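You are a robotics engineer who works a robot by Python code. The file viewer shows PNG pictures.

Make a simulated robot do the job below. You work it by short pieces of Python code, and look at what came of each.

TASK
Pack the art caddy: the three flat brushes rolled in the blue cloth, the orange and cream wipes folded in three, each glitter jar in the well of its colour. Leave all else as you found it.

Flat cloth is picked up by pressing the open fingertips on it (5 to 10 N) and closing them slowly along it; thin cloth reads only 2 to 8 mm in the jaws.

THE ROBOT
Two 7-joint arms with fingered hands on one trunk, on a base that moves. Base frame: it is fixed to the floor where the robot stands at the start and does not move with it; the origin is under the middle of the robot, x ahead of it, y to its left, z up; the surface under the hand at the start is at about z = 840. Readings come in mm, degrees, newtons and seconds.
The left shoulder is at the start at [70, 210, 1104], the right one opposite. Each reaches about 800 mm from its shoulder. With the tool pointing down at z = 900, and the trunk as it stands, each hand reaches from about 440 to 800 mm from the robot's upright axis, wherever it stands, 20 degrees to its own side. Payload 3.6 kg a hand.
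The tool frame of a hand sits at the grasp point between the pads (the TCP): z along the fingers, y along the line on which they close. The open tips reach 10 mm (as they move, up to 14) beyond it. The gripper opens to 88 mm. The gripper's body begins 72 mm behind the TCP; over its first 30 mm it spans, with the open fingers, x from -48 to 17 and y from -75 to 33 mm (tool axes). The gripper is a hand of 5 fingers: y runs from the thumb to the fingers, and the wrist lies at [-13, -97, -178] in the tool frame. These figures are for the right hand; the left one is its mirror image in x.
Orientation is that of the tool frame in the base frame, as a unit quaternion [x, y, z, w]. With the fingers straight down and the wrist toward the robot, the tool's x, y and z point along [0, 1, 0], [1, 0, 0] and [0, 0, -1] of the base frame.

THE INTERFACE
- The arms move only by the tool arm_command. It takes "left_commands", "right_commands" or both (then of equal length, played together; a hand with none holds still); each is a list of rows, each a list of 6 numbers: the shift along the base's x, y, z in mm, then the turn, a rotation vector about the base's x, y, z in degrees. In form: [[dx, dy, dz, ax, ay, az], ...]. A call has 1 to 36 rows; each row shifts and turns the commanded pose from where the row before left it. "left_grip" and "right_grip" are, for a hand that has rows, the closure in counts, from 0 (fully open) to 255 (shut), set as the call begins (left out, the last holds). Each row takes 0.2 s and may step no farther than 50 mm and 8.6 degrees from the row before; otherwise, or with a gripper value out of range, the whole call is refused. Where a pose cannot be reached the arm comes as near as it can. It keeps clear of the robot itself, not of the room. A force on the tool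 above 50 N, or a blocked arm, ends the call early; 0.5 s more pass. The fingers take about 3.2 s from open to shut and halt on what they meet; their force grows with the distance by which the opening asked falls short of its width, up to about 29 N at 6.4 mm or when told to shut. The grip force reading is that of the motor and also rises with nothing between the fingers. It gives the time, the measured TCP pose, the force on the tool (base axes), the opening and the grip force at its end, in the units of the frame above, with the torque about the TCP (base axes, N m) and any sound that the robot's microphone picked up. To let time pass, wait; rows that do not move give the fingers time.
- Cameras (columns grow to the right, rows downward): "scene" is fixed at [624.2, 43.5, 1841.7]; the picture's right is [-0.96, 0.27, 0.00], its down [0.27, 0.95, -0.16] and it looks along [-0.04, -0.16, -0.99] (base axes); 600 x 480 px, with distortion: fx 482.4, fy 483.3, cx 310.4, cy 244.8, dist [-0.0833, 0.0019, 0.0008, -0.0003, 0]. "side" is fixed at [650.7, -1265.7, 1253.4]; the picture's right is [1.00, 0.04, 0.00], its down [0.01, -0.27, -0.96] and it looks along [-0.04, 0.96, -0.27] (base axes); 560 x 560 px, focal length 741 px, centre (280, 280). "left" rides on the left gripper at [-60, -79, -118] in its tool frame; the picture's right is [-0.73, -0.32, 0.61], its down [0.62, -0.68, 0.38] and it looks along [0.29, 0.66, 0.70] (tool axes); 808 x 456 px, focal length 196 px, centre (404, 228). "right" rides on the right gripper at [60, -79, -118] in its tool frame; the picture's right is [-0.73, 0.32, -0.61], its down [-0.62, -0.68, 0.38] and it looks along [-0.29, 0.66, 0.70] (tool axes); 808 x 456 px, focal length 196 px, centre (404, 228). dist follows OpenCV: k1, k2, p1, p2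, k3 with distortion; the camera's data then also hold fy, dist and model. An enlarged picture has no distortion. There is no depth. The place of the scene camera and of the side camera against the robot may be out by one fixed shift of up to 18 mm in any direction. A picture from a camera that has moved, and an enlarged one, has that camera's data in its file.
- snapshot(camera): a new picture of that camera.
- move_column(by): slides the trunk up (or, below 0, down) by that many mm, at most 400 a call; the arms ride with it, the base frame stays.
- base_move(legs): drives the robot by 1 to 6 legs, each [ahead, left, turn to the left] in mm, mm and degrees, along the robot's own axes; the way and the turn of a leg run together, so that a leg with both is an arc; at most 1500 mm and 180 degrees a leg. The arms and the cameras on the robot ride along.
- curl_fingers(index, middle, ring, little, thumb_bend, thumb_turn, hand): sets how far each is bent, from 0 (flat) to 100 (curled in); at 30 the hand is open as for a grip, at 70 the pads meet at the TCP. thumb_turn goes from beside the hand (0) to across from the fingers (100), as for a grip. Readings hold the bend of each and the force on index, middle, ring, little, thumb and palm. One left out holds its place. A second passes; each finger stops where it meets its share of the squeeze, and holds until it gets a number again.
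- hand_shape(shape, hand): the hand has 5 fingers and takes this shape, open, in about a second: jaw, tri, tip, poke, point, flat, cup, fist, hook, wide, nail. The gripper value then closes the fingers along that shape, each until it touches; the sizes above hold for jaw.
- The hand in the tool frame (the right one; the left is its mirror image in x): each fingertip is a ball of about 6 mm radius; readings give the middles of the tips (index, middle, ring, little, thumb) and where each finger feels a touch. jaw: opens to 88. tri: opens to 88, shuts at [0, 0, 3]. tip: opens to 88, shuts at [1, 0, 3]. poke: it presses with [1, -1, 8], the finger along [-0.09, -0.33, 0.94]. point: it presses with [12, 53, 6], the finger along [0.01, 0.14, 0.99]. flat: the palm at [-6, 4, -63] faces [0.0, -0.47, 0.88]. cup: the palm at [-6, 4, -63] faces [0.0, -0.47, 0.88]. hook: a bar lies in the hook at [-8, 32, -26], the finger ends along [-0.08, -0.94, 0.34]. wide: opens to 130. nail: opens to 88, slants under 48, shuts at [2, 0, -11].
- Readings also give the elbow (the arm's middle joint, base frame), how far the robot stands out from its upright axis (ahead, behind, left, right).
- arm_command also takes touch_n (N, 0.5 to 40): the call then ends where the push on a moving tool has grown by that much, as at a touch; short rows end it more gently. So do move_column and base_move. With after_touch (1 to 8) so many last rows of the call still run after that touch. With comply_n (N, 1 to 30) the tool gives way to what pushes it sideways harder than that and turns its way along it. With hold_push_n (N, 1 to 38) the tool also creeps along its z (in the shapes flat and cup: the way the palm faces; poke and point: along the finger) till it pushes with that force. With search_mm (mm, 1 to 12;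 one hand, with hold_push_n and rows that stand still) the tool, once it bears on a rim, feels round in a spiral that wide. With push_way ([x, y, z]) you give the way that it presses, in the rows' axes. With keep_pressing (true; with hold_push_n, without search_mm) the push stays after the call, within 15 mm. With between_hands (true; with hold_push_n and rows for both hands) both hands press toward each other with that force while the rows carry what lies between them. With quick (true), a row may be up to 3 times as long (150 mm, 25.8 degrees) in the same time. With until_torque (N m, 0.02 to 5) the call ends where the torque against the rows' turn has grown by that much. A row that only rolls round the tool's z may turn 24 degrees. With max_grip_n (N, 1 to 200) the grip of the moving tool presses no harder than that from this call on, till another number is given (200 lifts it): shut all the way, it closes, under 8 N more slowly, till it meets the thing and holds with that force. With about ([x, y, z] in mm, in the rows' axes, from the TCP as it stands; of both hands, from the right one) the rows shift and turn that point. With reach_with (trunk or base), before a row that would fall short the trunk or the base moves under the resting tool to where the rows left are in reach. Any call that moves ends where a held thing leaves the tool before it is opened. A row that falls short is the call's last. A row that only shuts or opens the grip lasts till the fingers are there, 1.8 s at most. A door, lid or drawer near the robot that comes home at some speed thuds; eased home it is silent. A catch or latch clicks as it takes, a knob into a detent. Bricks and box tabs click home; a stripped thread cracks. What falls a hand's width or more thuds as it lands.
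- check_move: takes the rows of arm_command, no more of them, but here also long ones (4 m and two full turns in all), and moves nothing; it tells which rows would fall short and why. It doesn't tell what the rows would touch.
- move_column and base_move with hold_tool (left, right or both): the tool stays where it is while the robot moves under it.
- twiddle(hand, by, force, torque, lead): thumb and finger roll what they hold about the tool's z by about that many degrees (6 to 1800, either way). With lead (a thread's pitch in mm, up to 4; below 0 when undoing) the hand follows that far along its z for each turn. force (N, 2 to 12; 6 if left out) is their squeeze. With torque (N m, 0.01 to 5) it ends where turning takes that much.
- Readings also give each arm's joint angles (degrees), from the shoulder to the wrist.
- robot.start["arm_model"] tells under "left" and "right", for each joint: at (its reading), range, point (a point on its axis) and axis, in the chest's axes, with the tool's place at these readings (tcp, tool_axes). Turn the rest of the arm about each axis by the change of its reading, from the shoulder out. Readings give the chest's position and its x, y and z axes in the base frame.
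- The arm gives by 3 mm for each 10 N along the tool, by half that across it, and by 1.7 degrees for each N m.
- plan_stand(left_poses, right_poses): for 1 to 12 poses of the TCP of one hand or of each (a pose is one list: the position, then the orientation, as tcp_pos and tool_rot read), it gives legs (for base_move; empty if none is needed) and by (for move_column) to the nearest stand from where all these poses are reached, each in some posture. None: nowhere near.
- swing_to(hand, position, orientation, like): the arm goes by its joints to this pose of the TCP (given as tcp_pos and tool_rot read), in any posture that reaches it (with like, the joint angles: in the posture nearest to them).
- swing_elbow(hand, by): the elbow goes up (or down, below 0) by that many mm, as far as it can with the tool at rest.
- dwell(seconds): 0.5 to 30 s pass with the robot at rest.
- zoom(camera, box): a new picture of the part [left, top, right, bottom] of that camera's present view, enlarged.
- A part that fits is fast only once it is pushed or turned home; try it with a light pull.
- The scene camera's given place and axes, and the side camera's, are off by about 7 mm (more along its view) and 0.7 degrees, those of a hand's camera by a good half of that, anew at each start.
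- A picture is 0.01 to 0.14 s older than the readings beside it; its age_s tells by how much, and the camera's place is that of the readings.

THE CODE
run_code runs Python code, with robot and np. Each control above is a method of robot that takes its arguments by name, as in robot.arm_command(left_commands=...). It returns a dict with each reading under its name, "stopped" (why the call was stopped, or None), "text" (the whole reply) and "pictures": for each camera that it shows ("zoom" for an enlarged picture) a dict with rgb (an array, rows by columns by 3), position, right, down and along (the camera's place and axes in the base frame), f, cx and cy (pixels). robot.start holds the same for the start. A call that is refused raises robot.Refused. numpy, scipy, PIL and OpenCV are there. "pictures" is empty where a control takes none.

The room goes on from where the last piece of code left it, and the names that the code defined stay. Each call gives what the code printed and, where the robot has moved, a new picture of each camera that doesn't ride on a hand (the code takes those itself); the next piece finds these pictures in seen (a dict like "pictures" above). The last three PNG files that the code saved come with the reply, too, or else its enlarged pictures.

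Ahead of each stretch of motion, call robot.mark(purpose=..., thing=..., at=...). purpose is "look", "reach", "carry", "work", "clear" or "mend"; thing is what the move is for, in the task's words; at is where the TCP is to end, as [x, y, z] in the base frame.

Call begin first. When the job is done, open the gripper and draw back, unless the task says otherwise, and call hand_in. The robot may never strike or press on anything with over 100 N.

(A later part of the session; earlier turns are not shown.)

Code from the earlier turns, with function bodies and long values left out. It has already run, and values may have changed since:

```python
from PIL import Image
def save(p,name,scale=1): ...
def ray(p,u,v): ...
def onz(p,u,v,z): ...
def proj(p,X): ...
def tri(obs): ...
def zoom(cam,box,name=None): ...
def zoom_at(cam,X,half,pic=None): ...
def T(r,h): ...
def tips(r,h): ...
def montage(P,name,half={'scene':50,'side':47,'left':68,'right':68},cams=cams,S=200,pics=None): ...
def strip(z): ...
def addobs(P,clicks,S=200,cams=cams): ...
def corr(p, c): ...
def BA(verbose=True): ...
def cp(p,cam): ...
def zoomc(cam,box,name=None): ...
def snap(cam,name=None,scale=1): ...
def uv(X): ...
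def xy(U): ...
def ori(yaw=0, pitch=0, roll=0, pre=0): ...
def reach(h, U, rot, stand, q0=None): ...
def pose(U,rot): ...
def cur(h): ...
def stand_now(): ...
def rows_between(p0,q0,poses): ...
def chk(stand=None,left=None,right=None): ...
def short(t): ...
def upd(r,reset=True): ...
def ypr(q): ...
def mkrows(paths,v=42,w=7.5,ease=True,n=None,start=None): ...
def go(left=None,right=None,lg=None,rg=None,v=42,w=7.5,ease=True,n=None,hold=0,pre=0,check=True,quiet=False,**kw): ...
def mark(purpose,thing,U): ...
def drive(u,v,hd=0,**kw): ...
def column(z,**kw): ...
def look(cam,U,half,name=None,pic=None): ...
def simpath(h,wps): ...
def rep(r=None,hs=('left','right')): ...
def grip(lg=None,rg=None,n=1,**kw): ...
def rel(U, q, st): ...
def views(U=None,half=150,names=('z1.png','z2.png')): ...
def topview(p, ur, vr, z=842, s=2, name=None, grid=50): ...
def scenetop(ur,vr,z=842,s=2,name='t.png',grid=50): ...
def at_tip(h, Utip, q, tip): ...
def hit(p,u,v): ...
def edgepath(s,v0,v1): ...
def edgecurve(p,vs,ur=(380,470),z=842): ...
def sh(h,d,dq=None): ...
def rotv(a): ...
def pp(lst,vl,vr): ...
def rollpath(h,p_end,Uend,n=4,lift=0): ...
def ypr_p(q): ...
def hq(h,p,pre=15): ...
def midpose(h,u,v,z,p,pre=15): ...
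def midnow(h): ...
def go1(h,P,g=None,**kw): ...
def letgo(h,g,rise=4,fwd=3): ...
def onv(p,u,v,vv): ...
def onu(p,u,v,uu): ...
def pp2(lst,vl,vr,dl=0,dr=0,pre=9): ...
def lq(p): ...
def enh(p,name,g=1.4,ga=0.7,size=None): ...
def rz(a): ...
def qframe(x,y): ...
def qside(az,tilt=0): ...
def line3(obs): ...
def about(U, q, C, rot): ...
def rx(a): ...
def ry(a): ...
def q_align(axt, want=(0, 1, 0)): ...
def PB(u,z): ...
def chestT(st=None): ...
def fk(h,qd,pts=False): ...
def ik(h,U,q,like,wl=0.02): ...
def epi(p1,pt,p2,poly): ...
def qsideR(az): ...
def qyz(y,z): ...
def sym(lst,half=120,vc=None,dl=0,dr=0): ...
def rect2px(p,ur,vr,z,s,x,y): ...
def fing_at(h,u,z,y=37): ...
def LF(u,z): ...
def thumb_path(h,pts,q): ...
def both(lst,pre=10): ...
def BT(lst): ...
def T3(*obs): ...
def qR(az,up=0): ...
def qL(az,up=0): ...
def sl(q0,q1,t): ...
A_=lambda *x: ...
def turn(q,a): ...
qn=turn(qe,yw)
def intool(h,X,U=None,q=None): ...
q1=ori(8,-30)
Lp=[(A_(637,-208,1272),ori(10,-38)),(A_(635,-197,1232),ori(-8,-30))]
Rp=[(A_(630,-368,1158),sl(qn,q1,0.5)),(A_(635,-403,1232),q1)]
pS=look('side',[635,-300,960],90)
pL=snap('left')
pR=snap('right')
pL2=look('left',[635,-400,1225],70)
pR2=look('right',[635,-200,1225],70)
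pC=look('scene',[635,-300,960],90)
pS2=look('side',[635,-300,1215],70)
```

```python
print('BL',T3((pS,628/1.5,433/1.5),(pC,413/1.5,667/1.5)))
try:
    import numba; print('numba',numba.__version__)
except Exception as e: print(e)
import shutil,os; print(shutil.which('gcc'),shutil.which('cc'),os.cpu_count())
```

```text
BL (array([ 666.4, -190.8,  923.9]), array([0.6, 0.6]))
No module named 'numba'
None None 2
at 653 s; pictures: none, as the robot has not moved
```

```python
from PIL import ImageDraw
import time
def sim2d(path,Lg=20,mu=0.35,muc=0.5,My=0.0,Lh=307,top=12,ds=6.5,speed=90,floor=847,wall=554,snapat=None,boxes=None,bend0=0,rel=True):
    n=int(round(Lh/ds)); ds=Lh/n; nt=int(round(top/ds)); N=n+nt+1; ip=nt
    g=9810.; B=g*Lg**3/ds; kb=B/ds; ks=1.2e7; dt=1.6e-4; kc=4e6; th=2.0
    path=np.array(path,float); seg=np.linalg.norm(np.diff(path[:,:2],axis=0),axis=1)+1e-3; tt=np.r_[0,np.cumsum(seg/speed)]+0.3
    X=np.c_[np.full(N,path[0,0]),path[0,1]-(np.arange(N)-ip)*ds]; V=np.zeros((N,2)); Mf=np.zeros(N-2); a0=np.zeros(N-2)
    rest=np.zeros(N-2); rest[-10:]=bend0/10
    bx=[(wall-9,wall,913),(wall-100,wall-9,866)]+(boxes or [])
    T=tt[-1]+(0.9 if rel else 0.3); out=[]; k=0; I=J=np.array([],int)
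    myv=My*B/Lg
    for it in range(int(T/dt)):
        t=it*dt
        E=X[1:]-X[:-1]; l=np.sqrt(E[:,0]**2+E[:,1]**2); Tn=E/l[:,None]; Nn=np.c_[-Tn[:,1],Tn[:,0]]
        dv=((V[1:]-V[:-1])*Tn).sum(1)
        f=(ks*(l-ds)+600*dv)[:,None]*Tn
        a=np.arctan2(Tn[:-1,0]*Tn[1:,1]-Tn[:-1,1]*Tn[1:,0],(Tn[:-1]*Tn[1:]).sum(1))
        da=a-a0; a0=a
        Mf=np.clip(Mf+1.5*kb*da,-myv,myv)
        M=np.r_[0,kb*(a-rest)+Mf+kb*4e-4*da/dt,0]
        f=f-((M[1:]-M[:-1])/l)[:,None]*Nn
        F=np.zeros((N,2)); F[:-1]+=f; F[1:]-=f; F[:,1]-=g; F-=5*V
        fn=np.maximum(floor+th/2-X[:,1],0)*kc; nrm=np.tile([0,1.],(N,1))
        for (x0,x1,zt_) in bx:
            c=np.c_[np.clip(X[:,0],x0+3,x1-3),np.minimum(X[:,1],zt_-3)]; d=X-c; dd=np.sqrt((d*d).sum(1))+1e-9; p=(4.0-dd)*kc
            m=p>0
            if m.any():
                F[m]+=(p[m]/dd[m])[:,None]*d[m]
        F[:,1]+=fn-np.where(fn>0,400*V[:,1],0)
        if it%60==0:
            mid=(X[1:]+X[:-1])/2; D=((X[:,None]-mid[None])**2).sum(2); ii,jj=np.nonzero(D<100); m=np.abs(ii-jj-0.5)>3; I,J=ii[m],jj[m]
        cN=None
        if len(I):
            w=np.clip(((X[I]-X[J])*Tn[J]).sum(1)/l[J],0,1); d=X[I]-X[J]-w[:,None]*E[J]; dd=np.sqrt((d*d).sum(1))+1e-9; m=dd<th
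            if m.any():
                i,j,w,nn=I[m],J[m],w[m][:,None],d[m]/dd[m][:,None]; cN=(th-dd[m])*kc*0.4; ff=cN[:,None]*nn
                np.add.at(F,i,ff); np.add.at(F,j,-(1-w)*ff); np.add.at(F,j+1,-w*ff)
        V+=dt*F
        V[:,0]-=np.clip(V[:,0],-mu*fn*dt,mu*fn*dt)
        if cN is not None:
            tg=np.c_[-nn[:,1],nn[:,0]]; vr=((V[i]-(1-w)*V[j]-w*V[j+1])*tg).sum(1); ff=-np.clip(vr*0.25,-muc*cN*dt,muc*cN*dt)[:,None]*tg
            np.add.at(V,i,ff); np.add.at(V,j,-(1-w)*ff); np.add.at(V,j+1,-w*ff)
        X+=dt*V
        if t<tt[-1]+0.25 or not rel:
            u=np.interp(t,tt,path[:,0]); z=np.interp(t,tt,path[:,1]); p=np.radians(np.interp(t,tt,path[:,2]))
            d=np.array([-np.sin(p),-np.cos(p)])
            for q_ in (ip-1,ip): X[q_]=[u,z]+d*(q_-ip)*ds; V[q_]=0
        if k<len(tt) and t>=tt[k]: out.append(X.copy()); k+=1
    out.append(X.copy()); return out
def draw2d(res,name,ur=(520,770),zr=(840,1010),s=2.2,cols=3,extra=None):
    W=int((ur[1]-ur[0])*s); Hh=int((zr[1]-zr[0])*s); rows_=(len(res)+cols-1)//cols
    im=Image.new('RGB',(W*cols,Hh*rows_),'white'); d=ImageDraw.Draw(im)
    for n_,(lab,out) in enumerate(res):
        sub=Image.new('RGB',(W,Hh),'white'); d=ImageDraw.Draw(sub); f=lambda u,z:((u-ur[0])*s,Hh-(z-zr[0])*s)
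        d.line([f(520,866),f(545,866),f(545,913),f(554,913),f(554,847),f(829,847)],fill='brown')
        for u in range(560,770,20): d.text(f(u-3,846),str(u),fill='black')
        for i,X in enumerate(out): d.line([f(*x) for x in X],fill=(255,0,0) if i==len(out)-1 else (int(200*(1-i/len(out))),160,int(255*i/len(out))),width=3 if i==len(out)-1 else 1)
        d.text((4,4),lab,fill='black'); im.paste(sub,((n_%cols)*W,(n_//cols)*Hh))
    im.save(name)
path=[(530,1225,-25),(530,1195,-25),(600,1165,-20),(640,1105,-15),(660,1066,-10),(610,1020,-10),(560,965,-10),(600,915,-5),(652,872,0)]
t0=time.time(); res=[]
for Lg in (14,22,30):
    res.append((f'Lg {Lg}',sim2d(path,Lg=Lg,My=0.3,speed=130)))
    print(time.time()-t0)
draw2d(res,'a.png')
```

```text
7.443893909454346
14.607917785644531
21.62251114845276
at 653 s; pictures: a.png
```

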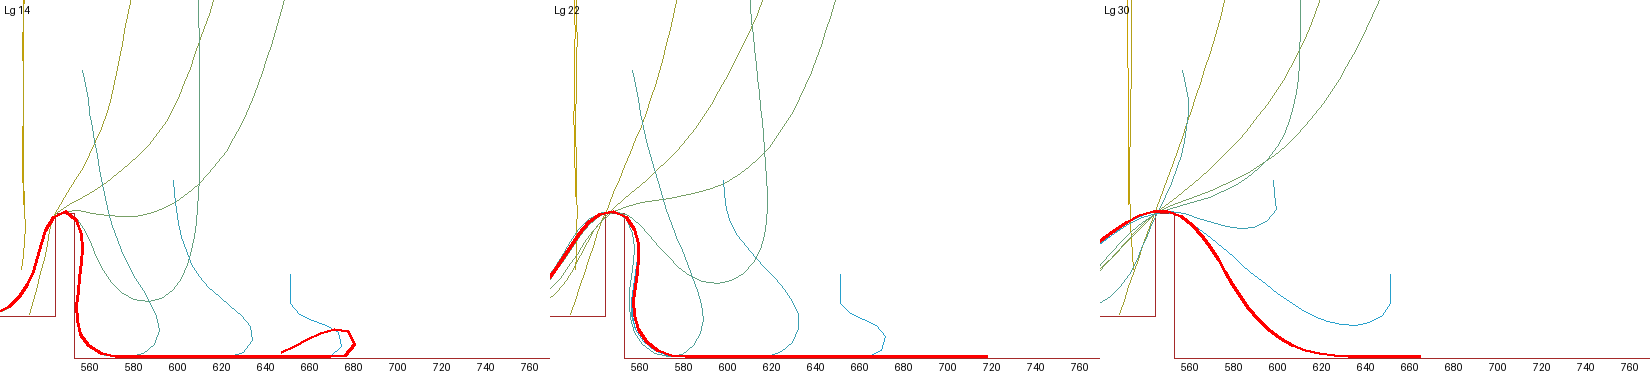

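```python
path=[(566,1170,-20),(572,1155,-20),(610,1132,-20),(645,1100,-15),(668,1060,-10),(615,1020,-10),(555,965,-10),(600,915,-5),(652,872,0)]
res=[]
for mu in (0.25,0.6):
  for Lg in (14,20,28):
    res.append((f'Lg {Lg} mu {mu}',sim2d(path,Lg=Lg,My=0.3,speed=110,mu=mu)))
draw2d(res,'a.png')
```

```text
at 653 s; pictures: a.png
```

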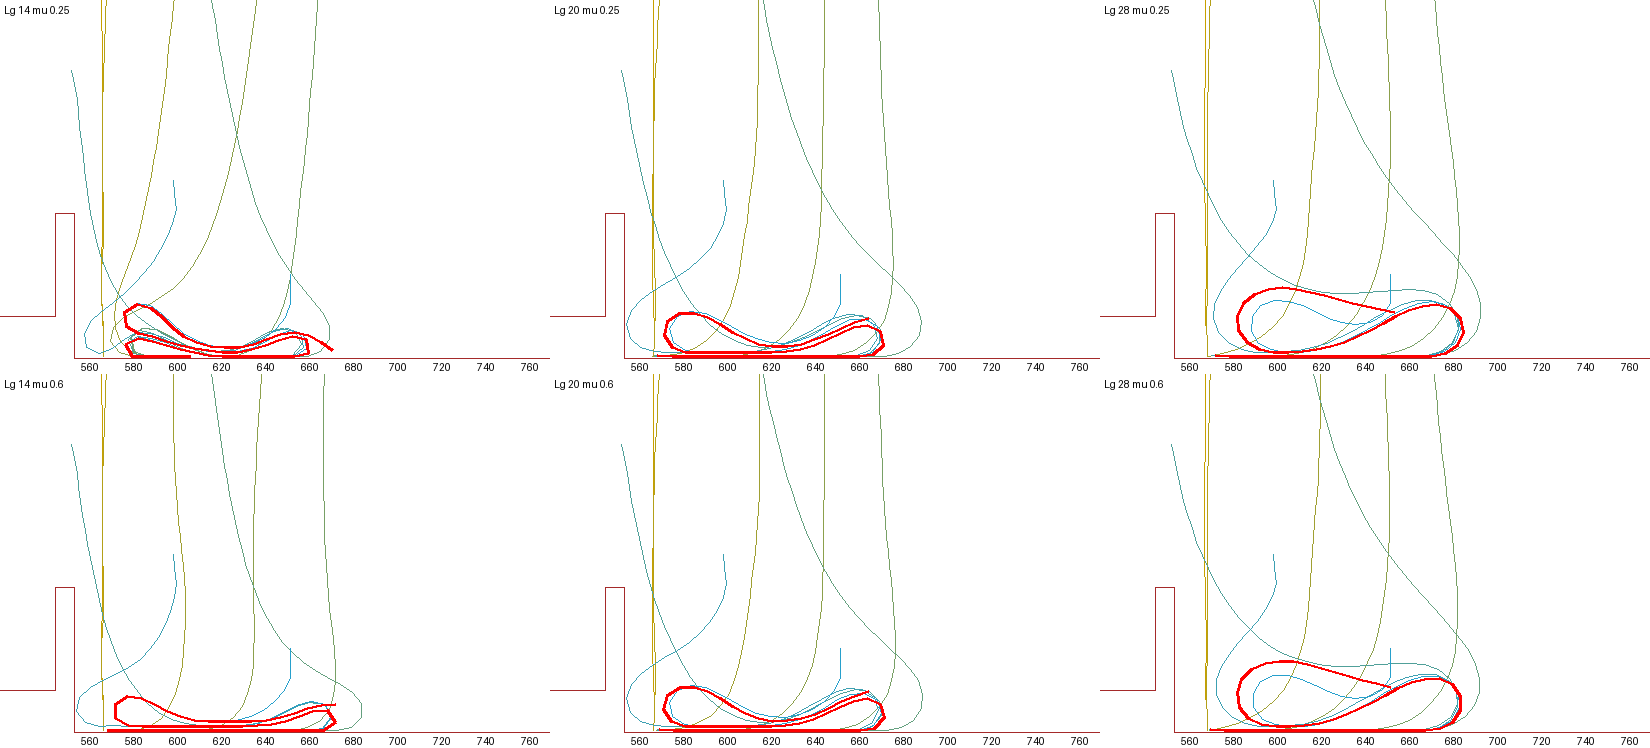

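```python
s=stand_now()
mark('carry','orange wipe',[600,-579,1255])
r=go(left=[(A_(600,s[1]+105,1255),ori(-10,-36,-5))],right=[(A_(600,s[1]-105,1255),ori(10,-36,12))],v=14)
r=drive(70,-685)
robot.dwell(seconds=1.0)
pL=snap('left'); enh(pL,'b.png',1.1,0.8,1.4)
pR=snap('right'); enh(pR,'c.png',1.1,0.8,1.4)
```

```text
>> stops so far 1, the hardest at 97 N
L t=654.5 uv [ 599.  -199.3 1255.1] ypr [-10.  -36.2  -4.8] F [ 0.4  0.4 -0.6] w 0.0 g 11.3 ff [0.0, 0.0, 0.0, 0.0, 0.0, 0.0] q [137, 49, -122, 131, 38, -55, 99] elz 1397.0
R t=654.5 uv [ 599.2 -408.8 1254.9] ypr [ 10.  -36.2  11.9] F [ 1.  -0.  -1.3] w 0.0 g 12.0 ff [0.0, 0.0, 0.1, 0.0, 0.0, 0.0] q [84, 54, -63, 130, 40, -66, 70] elz 1236.0
stand [  67.7 -683.5   -0.1 1245.4]
  >> stops so far 1, the hardest at 97 N
L t=657.2 uv [ 599.5 -579.5 1254.9] ypr [ -9.7 -36.3  -4.9] F [ 0.  -0.1 -0.6] w 0.0 g 12.3 ff [0.0, 0.0, 0.0, 0.0, 0.1, 0.0] q [137, 49, -122, 131, 38, -55, 99] elz 1398.0
R t=657.2 uv [ 599.8 -789.4 1255.8] ypr [ 10.1 -36.1  11.8] F [ 0.3 -0.9 -1.2] w 0.0 g 11.6 ff [0.1, 0.0, 0.0, 0.0, 0.1, 0.0] q [84, 54, -63, 130, 40, -66, 70] elz 1236.0
at 659 s; pictures: scene, side, b.png, c.png
```

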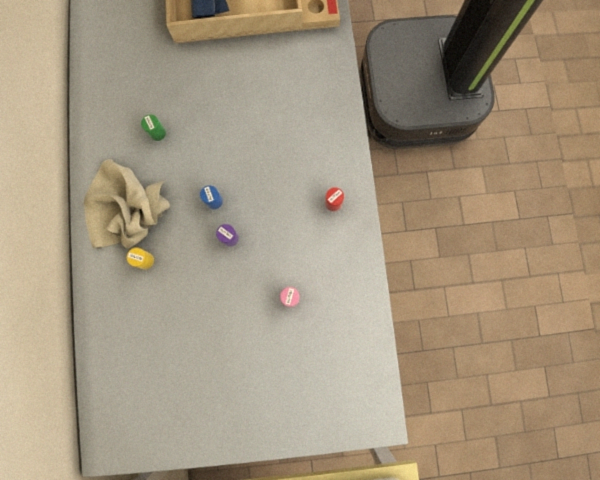

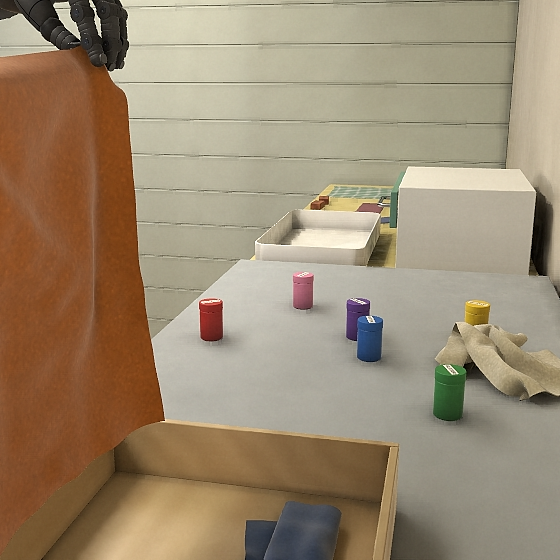

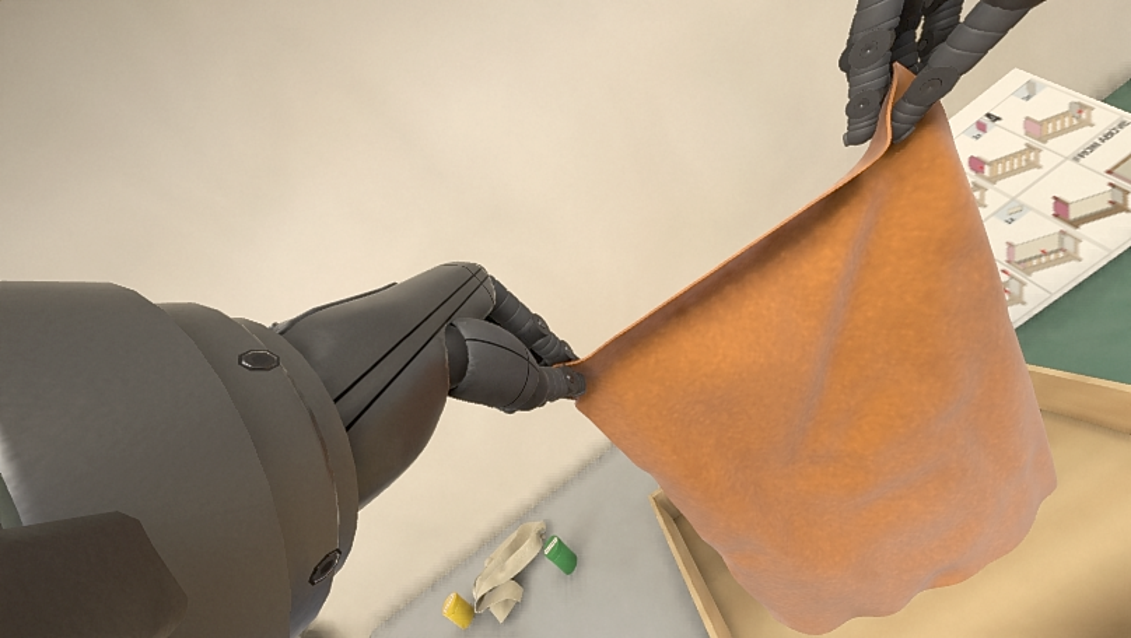

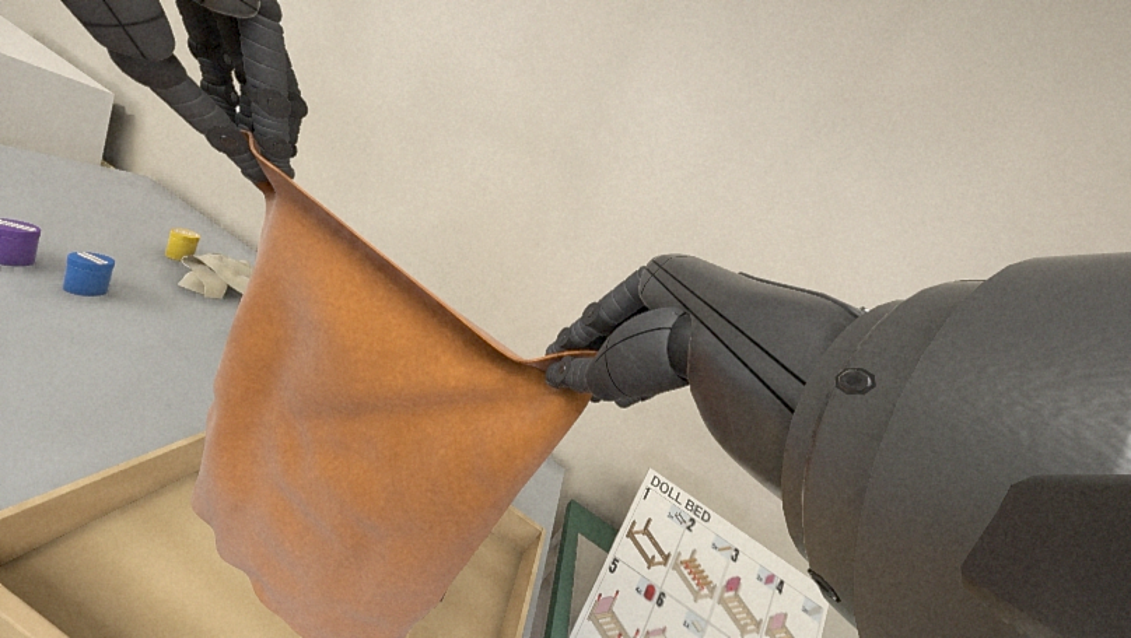

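```python
def fp(lst,vc=-684,half=105,rl=-5,rr=12,yw=10):
    return dict(left=[(A_(u,vc+half,z),ori(-yw,p,rl)) for u,z,p in lst],right=[(A_(u,vc-half,z),ori(yw,p,rr)) for u,z,p in lst])
full=[(568,1200,-30),(562,1158,-27),(625,1146,-25),(650,1100,-20),(668,1060,-15),(615,1020,-12),(555,965,-10),(600,915,-5),(652,872,0)]
print(short(chk(None,**fp(full))))
mark('work','orange wipe',[625,-579,1146])
r=go(**fp(full[:2]),v=14,hold=3)
pS=look('side',[590,-570,880],90); enh(pS,'a.png',1.15,0.8,1.3)
pL=look('left',[580,-690,860],170); enh(pL,'b.png',1.15,0.8,1.3)
pR=look('right',[580,-690,860],170); enh(pR,'c.png',1.15,0.8,1.3)
```

```text
every row is in reach
  >> left_mean force [0.1, -0.08, -0.42]
  >> right_mean force [0.45, 0.03, -0.77]
  >> stops so far 1, the hardest at 97 N
L t=662.0 uv [ 561.9 -581.3 1158.3] ypr [-10.1 -26.9  -4.8] F [ 0.1  0.  -0.4] w 0.0 g 12.0 ff [0.0, 0.0, 0.0, 0.0, 0.0, 0.0] q [129, 49, -126, 138, 32, -59, 105] elz 1371.0
R t=662.0 uv [ 562.  -791.5 1157.5] ypr [  9.8 -27.   12. ] F [ 0.6 -0.3 -0.8] w 0.0 g 12.4 ff [0.0, 0.1, 0.1, 0.0, 0.0, 0.1] q [73, 57, -67, 138, 34, -68, 75] elz 1203.0
at 663 s; pictures: scene, side, a.png, b.png, c.png
```

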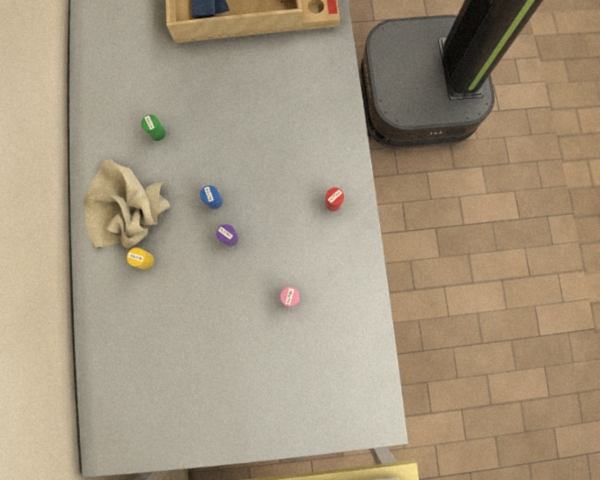

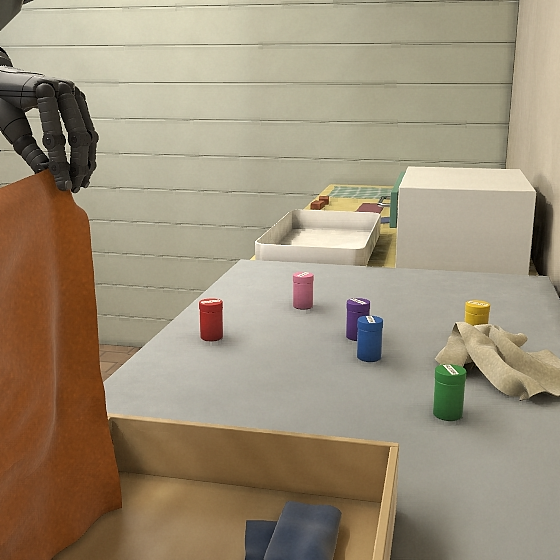

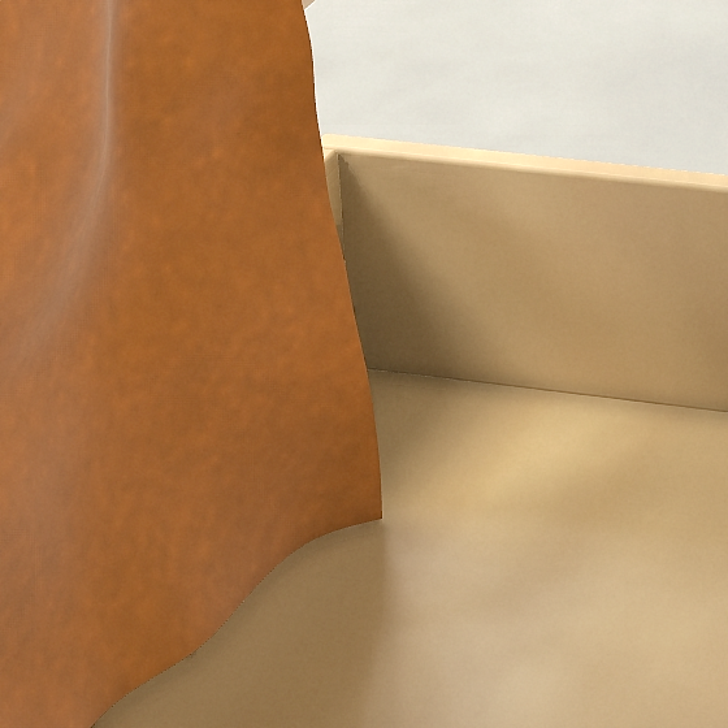

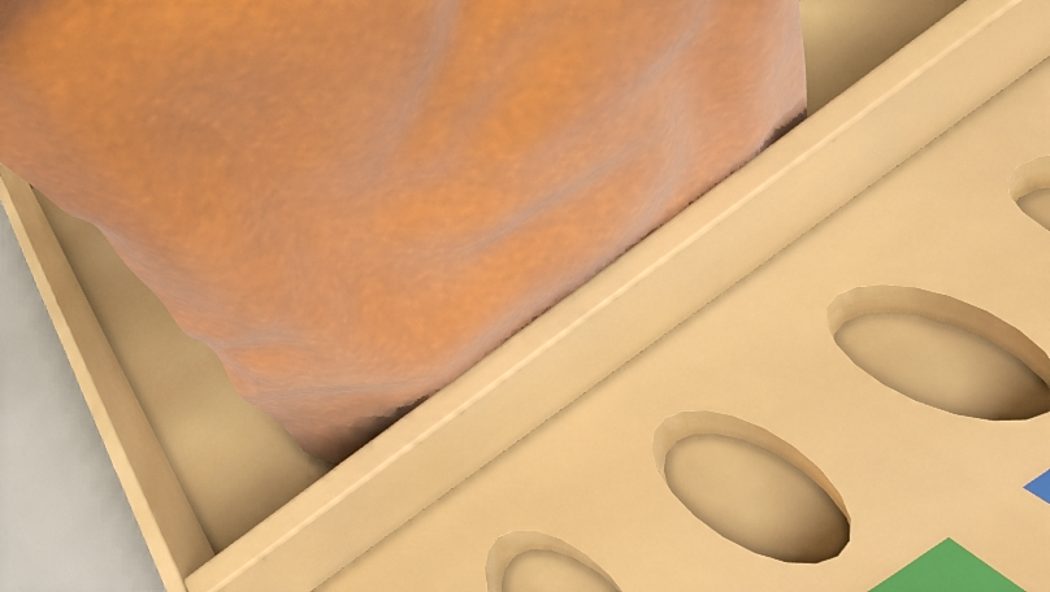

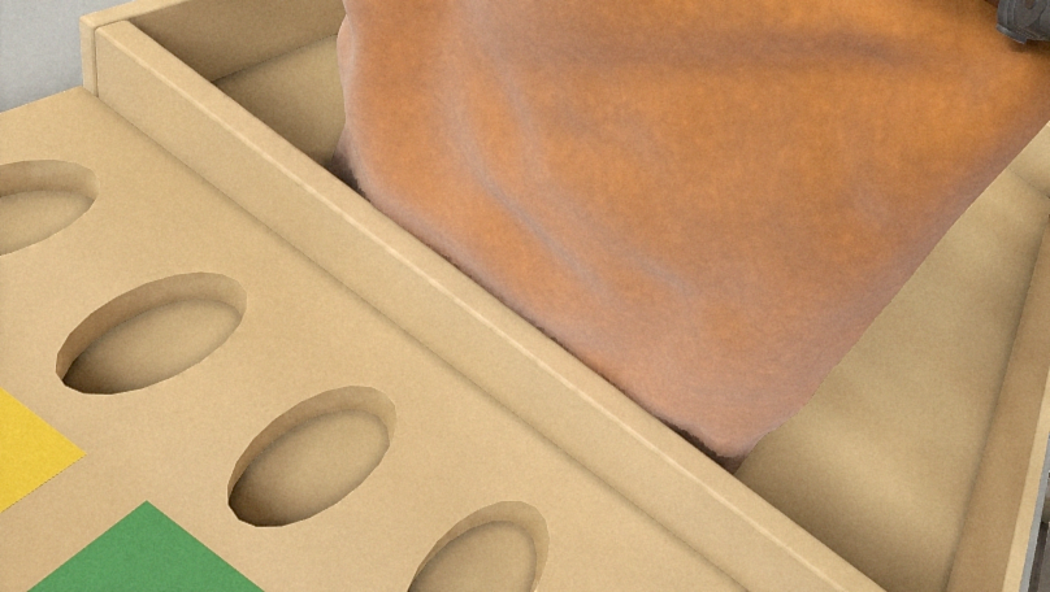

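```python
print([uv(onz(pS,x/1.3,y/1.3,850)) for x,y in ((382,518),(290,560),(190,655),(95,725))])
r=go(**fp([(566,1152,-27),(600,1146,-26),(632,1136,-24)]),v=10,hold=2)
pS=look('side',[590,-570,880],110); enh(pS,'a.png',1.15,0.8,1.3)
pL=look('left',[580,-690,860],170); enh(pL,'b.png',1.15,0.8,1.3)
pR=look('right',[580,-690,860],170); enh(pR,'c.png',1.15,0.8,1.3)
```

```text
[array([ 589.3, -565.1,  850. ]), array([ 575.9, -585.3,  850. ]), array([ 570.6, -622.6,  850. ]), array([ 562.7, -648.8,  850. ])]
  >> left_mean force [-0.06, 0.13, -0.47]
  >> right_mean force [0.6, -0.37, -0.62]
  >> stops so far 1, the hardest at 97 N
L t=665.1 uv [ 632.1 -581.6 1135.8] ypr [-10.1 -23.8  -5.1] F [-0.2  0.2 -0.4] w 0.0 g 12.1 ff [0.0, 0.0, 0.0, 0.0, 0.1, 0.1] q [121, 44, -124, 122, 35, -50, 98] elz 1352.0
R t=665.1 uv [ 632.4 -791.1 1135.5] ypr [  9.8 -24.3  12.1] F [ 0.4 -0.1 -0.8] w 0.0 g 12.1 ff [0.1, 0.1, 0.1, 0.0, 0.1, 0.0] q [74, 52, -70, 121, 37, -60, 68] elz 1197.0
at 665 s; pictures: scene, side, a.png, b.png, c.png
```

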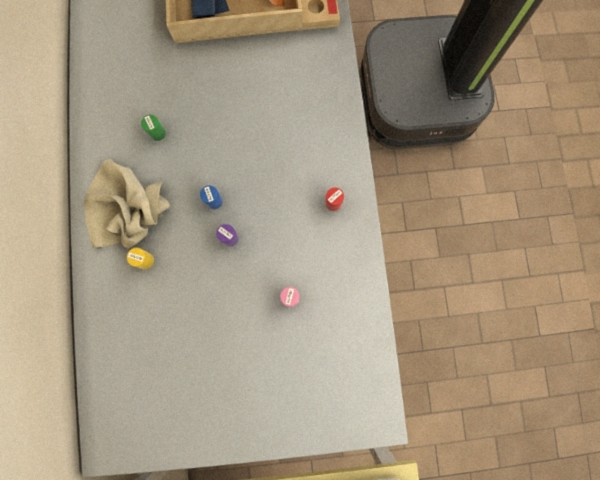

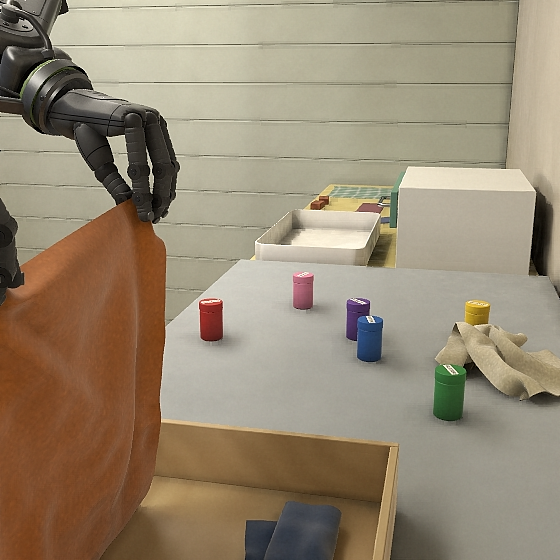

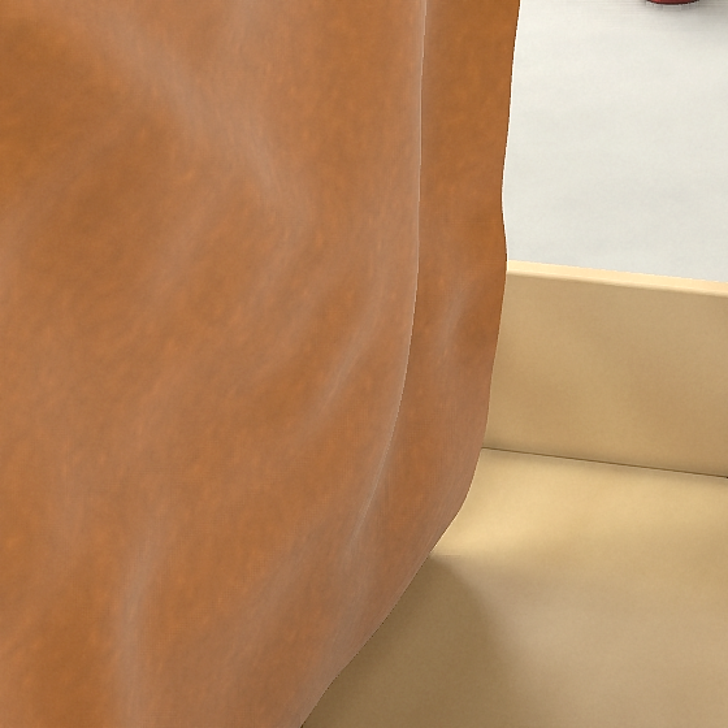

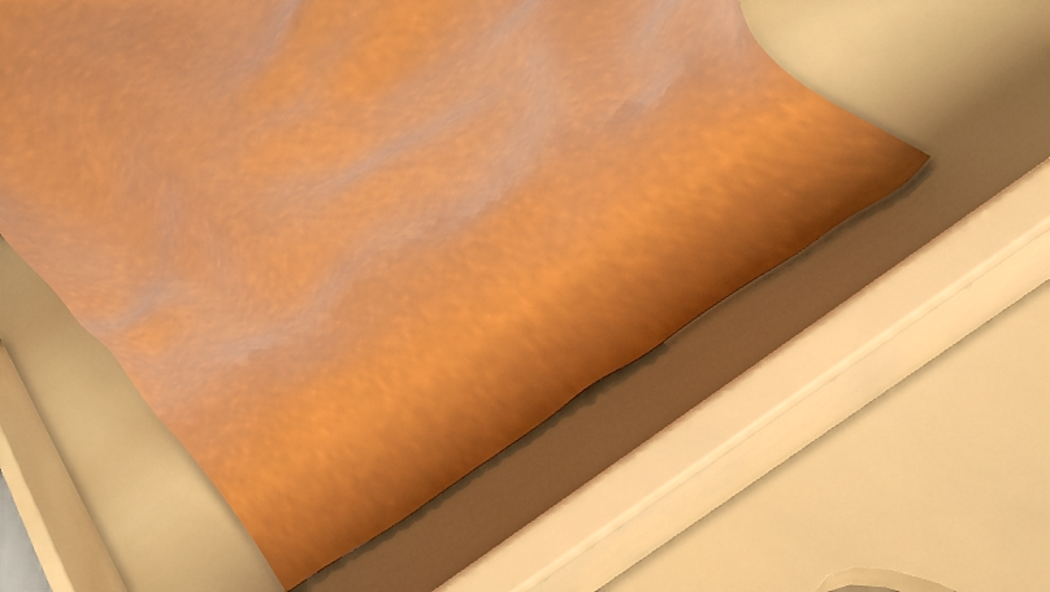

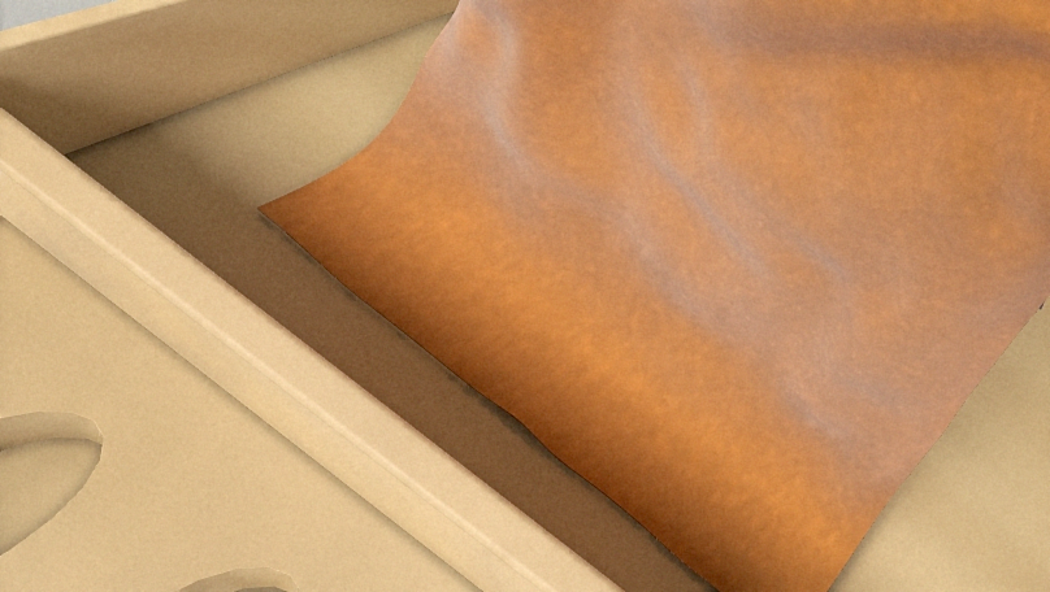

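```python
print('edge L',[uv(onz(pL,x/1.3,y/1.3,848.5)) for x,y in ((930,156),(660,345),(290,588))])
print('edge R',[uv(onz(pR,x/1.3,y/1.3,848.5)) for x,y in ((258,208),(520,420),(715,590))])
print('wall',uv(onz(pL,700/1.3,410/1.3,913)),uv(onz(pR,300/1.3,345/1.3,913)))
vl=uv(onz(pR,258/1.3,208/1.3,848.5))[1]
print('profile R',[onv(pR,x/1.3,y/1.3,vl) for x,y in ((258,208),(310,182),(355,155),(390,122),(412,85),(458,0))])
print('profile S',[onv(pS,x/1.3,y/1.3,vl) for x,y in ((435,548),(465,500),(485,440),(497,350),(506,260))])
```

```text
edge L [array([ 576.8, -819.6,  848.5]), array([ 577.4, -715.6,  848.5]), array([ 581.1, -563.2,  848.5])]
edge R [array([ 581.8, -559.1,  848.5]), array([ 580.3, -687.7,  848.5]), array([ 577.1, -782.9,  848.5])]
wall [ 552.7 -688.7  913. ] [ 553.4 -643.8  913. ]
profile R [array([ 581.8, -559.1,  848.5]), array([ 594.1, -559.1,  849.3]), array([ 605.9, -559.1,  853.2]), array([ 615.7, -559.1,  865. ]), array([ 622. , -559.1,  884. ]), array([ 634.8, -559.1,  927.4])]
profile S [array([ 604. , -559.1,  851. ]), array([ 614. , -559.1,  867.8]), array([ 621. , -559.1,  887.7]), array([ 625.9, -559.1,  916.2]), array([ 629.8, -559.1,  943.9])]
at 665 s; pictures: none, as the robot has not moved
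```

```python
obs=np.array([(579,848),(592,849.3),(603.5,852.5),(613,866),(619.5,886),(624,916),(628,944)])
base=[(580,1162,-27),(582,1154,-27),(605,1146,-26),(632,1136,-24),(632,1135.9,-24)]
for Lg in (13,17,21):
    o=sim2d(base,Lg=Lg,My=0.3,speed=70,mu=0.6,rel=False,Lh=308)[-1]
    print(Lg,'edge',o[-1].round(0),[round(float(np.interp(z,o[::-1,1],o[::-1,0])),0) for z in obs[2:,1]],obs[2:,0])
for mu in (0.3,0.5,0.8):
  for ext in ([(600,1138,-24),(575,1136,-24)],):
    o=sim2d(base+ext,Lg=17,My=0.3,speed=70,mu=mu,rel=False,Lh=308)
    print(mu,[x[-1].round(0) for x in o[3:]])
```

```text
13 edge [585. 848.] [605.0, 615.0, 620.0, 623.0, 625.0] [603.5 613.  619.5 624.  628. ]
17 edge [580. 848.] [580.0, 584.0, 614.0, 626.0, 627.0] [603.5 613.  619.5 624.  628. ]
21 edge [584. 848.] [600.0, 614.0, 621.0, 626.0, 628.0] [603.5 613.  619.5 624.  628. ]
0.3 [array([580., 848.]), array([580., 848.]), array([589., 848.]), array([584., 848.]), array([567., 848.])]
0.5 [array([580., 848.]), array([580., 848.]), array([590., 848.]), array([590., 848.]), array([590., 848.])]
0.8 [array([581., 848.]), array([581., 848.]), array([590., 848.]), array([590., 848.]), array([590., 848.])]
at 665 s; pictures: none, as the robot has not moved
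```

```python
mark('work','orange wipe',[570,-579,1150])
r=go(**fp([(600,1147,-26),(568,1150,-27)]),v=12,hold=2)
pS=look('side',[590,-570,880],110); enh(pS,'a.png',1.15,0.8,1.3)
pC=look('scene',[590,-560,880],40); enh(pC,'b.png',1.15,0.8,1.3)
```

```text
>> left_mean force [-0.19, -0.03, -0.88]
  >> right_mean force [0.67, -0.33, -0.7]
  >> stops so far 1, the hardest at 97 N
L t=667.1 uv [ 568.4 -581.4 1150.5] ypr [ -9.8 -26.7  -4.9] F [ 0.1 -0.3 -0.9] w 0.0 g 11.7 ff [0.1, 0.0, 0.0, 0.1, 0.0, 0.1] q [124, 50, -123, 137, 31, -60, 103] elz 1355.0
R t=667.1 uv [ 568.4 -791.7 1149.6] ypr [  9.8 -26.9  12. ] F [ 1.1  0.4 -0.5] w 0.0 g 11.9 ff [0.1, 0.0, 0.0, 0.0, 0.0, 0.0] q [73, 57, -68, 136, 34, -66, 75] elz 1200.0
at 667 s; pictures: scene, side, a.png, b.png
```

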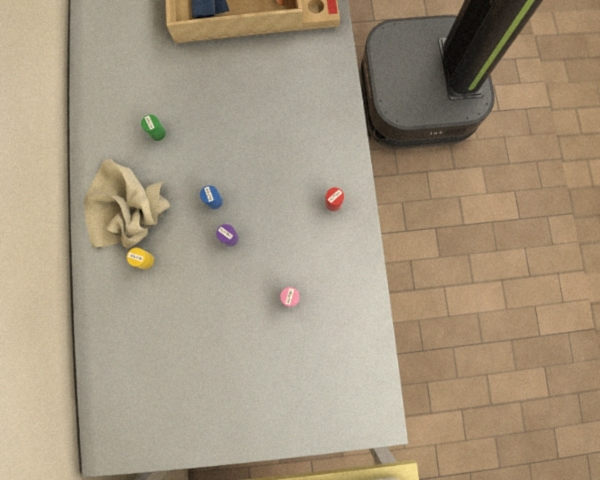

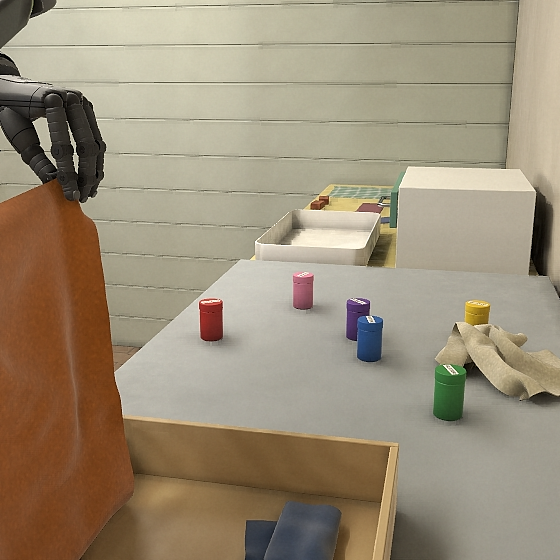

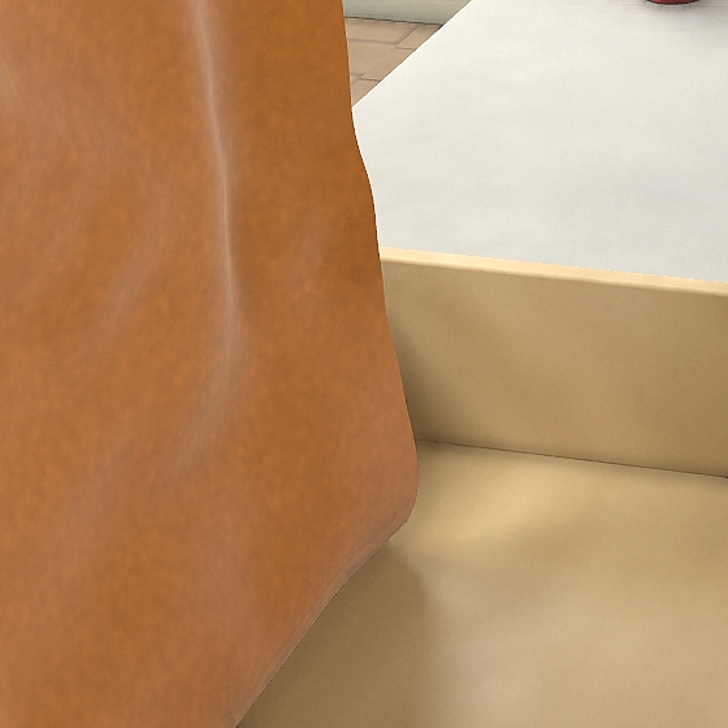

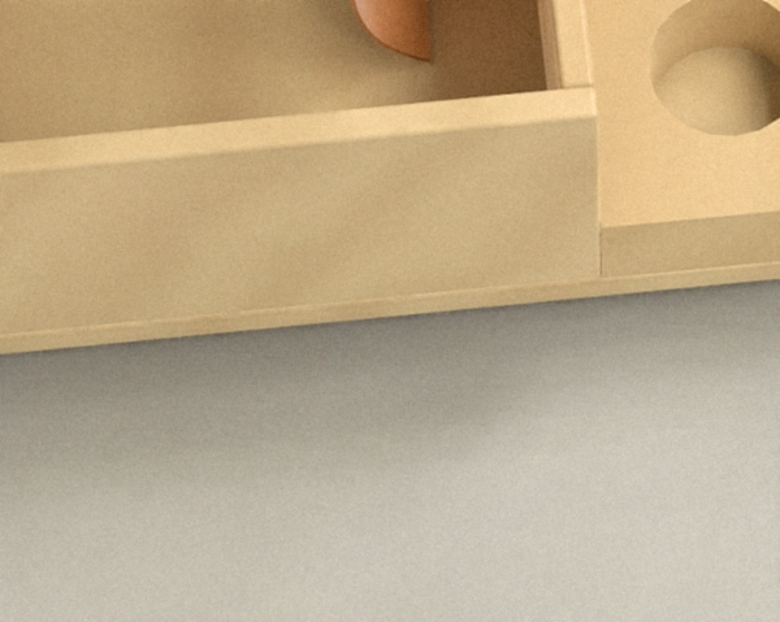

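```python
print(uv(onz(pC,430/1.3,60/1.3,848.5)))
r=go(**fp([(563,1161,-27)]),v=6,hold=4)
pS=look('side',[590,-570,880],110); enh(pS,'a.png',1.15,0.8,1.3)
pC=look('scene',[590,-560,880],40); enh(pC,'b.png',1.15,0.8,1.3)
```

```text
[ 582.7 -561.1  848.5]
  >> left_mean force [0.13, 0.24, -1.32]
  >> right_mean force [0.55, -0.26, -1.32]
  >> stops so far 1, the hardest at 97 N
L t=669.1 uv [ 562.7 -581.  1161. ] ypr [-10.  -26.7  -4.9] F [-0.   0.2 -1.4] w 0.0 g 12.2 ff [0.0, 0.1, 0.1, 0.0, 0.0, 0.0] q [126, 50, -122, 138, 34, -60, 102] elz 1360.0
R t=669.1 uv [ 563.  -791.2 1160.9] ypr [  9.8 -26.9  12. ] F [ 0.5  0.1 -1.3] w 0.0 g 11.8 ff [0.0, 0.0, 0.0, 0.0, 0.1, 0.0] q [74, 57, -66, 137, 36, -68, 75] elz 1205.0
at 670 s; pictures: scene, side, a.png, b.png
```

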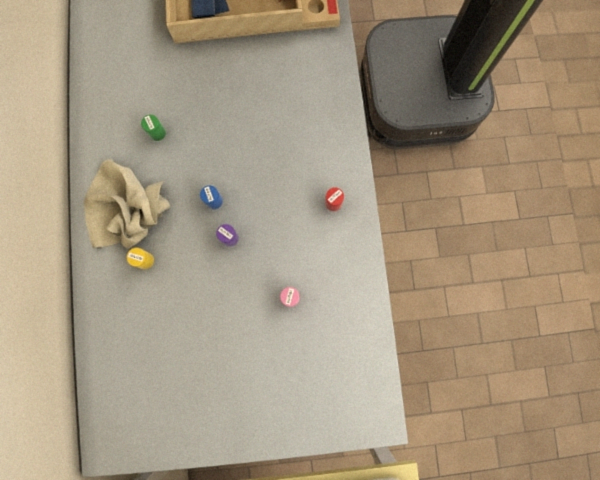

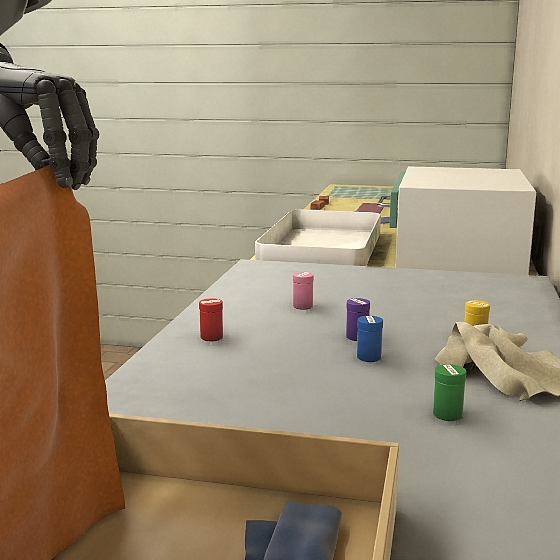

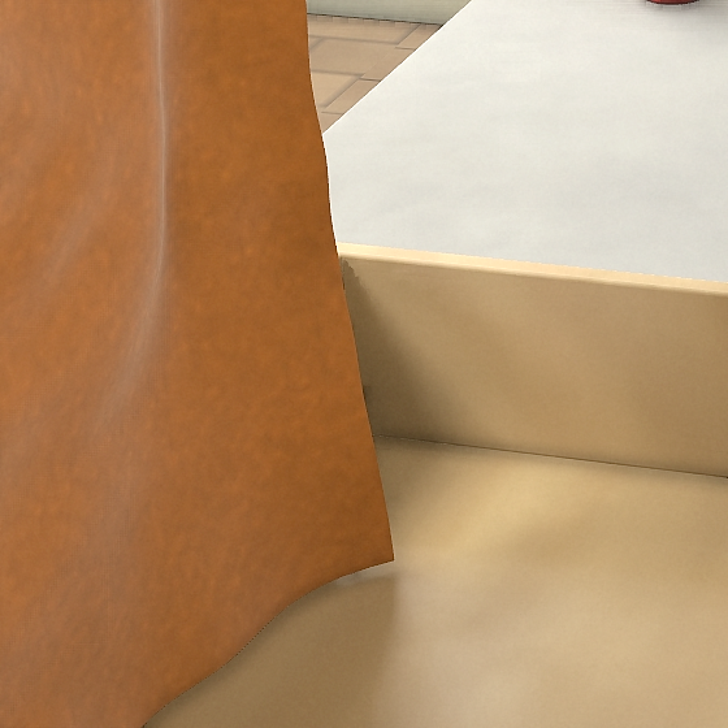

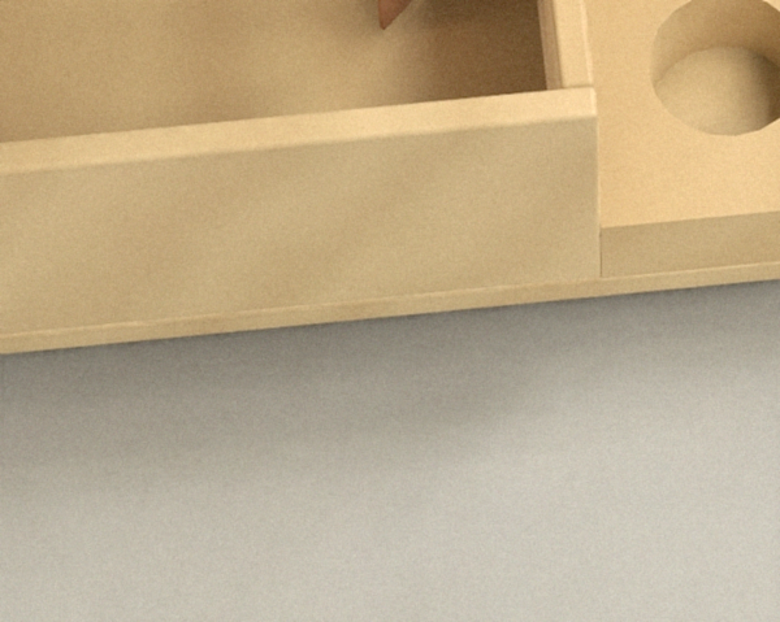

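```python
r=go(**fp([(566,1151,-27),(588,1143,-26),(614,1126,-24),(632,1108,-22)]),v=10,hold=2)
pS=look('side',[590,-570,880],110); enh(pS,'a.png',1.15,0.8,1.3)
pL=look('left',[580,-690,860],190); enh(pL,'b.png',1.15,0.8,1.3)
pR=look('right',[580,-690,860],190); enh(pR,'c.png',1.15,0.8,1.3)
```

```text
>> left_mean force [-0.25, 0.08, -0.77]
  >> right_mean force [0.18, -0.32, -0.63]
  >> stops so far 1, the hardest at 97 N
L t=672.8 uv [ 631.8 -581.1 1108.6] ypr [-10.  -22.   -4.7] F [-0.4  0.  -0.9] w 0.0 g 11.8 ff [0.0, 0.0, 0.0, 0.0, 0.0, 0.0] q [118, 44, -124, 121, 33, -50, 99] elz 1341.0
R t=672.8 uv [ 631.5 -791.1 1107.4] ypr [ 10.1 -22.2  11.8] F [ 0.2 -0.5 -0.1] w 0.0 g 11.8 ff [0.1, 0.0, 0.0, 0.0, 0.1, 0.0] q [72, 51, -71, 120, 36, -58, 68] elz 1187.0
at 673 s; pictures: scene, side, a.png, b.png, c.png
```

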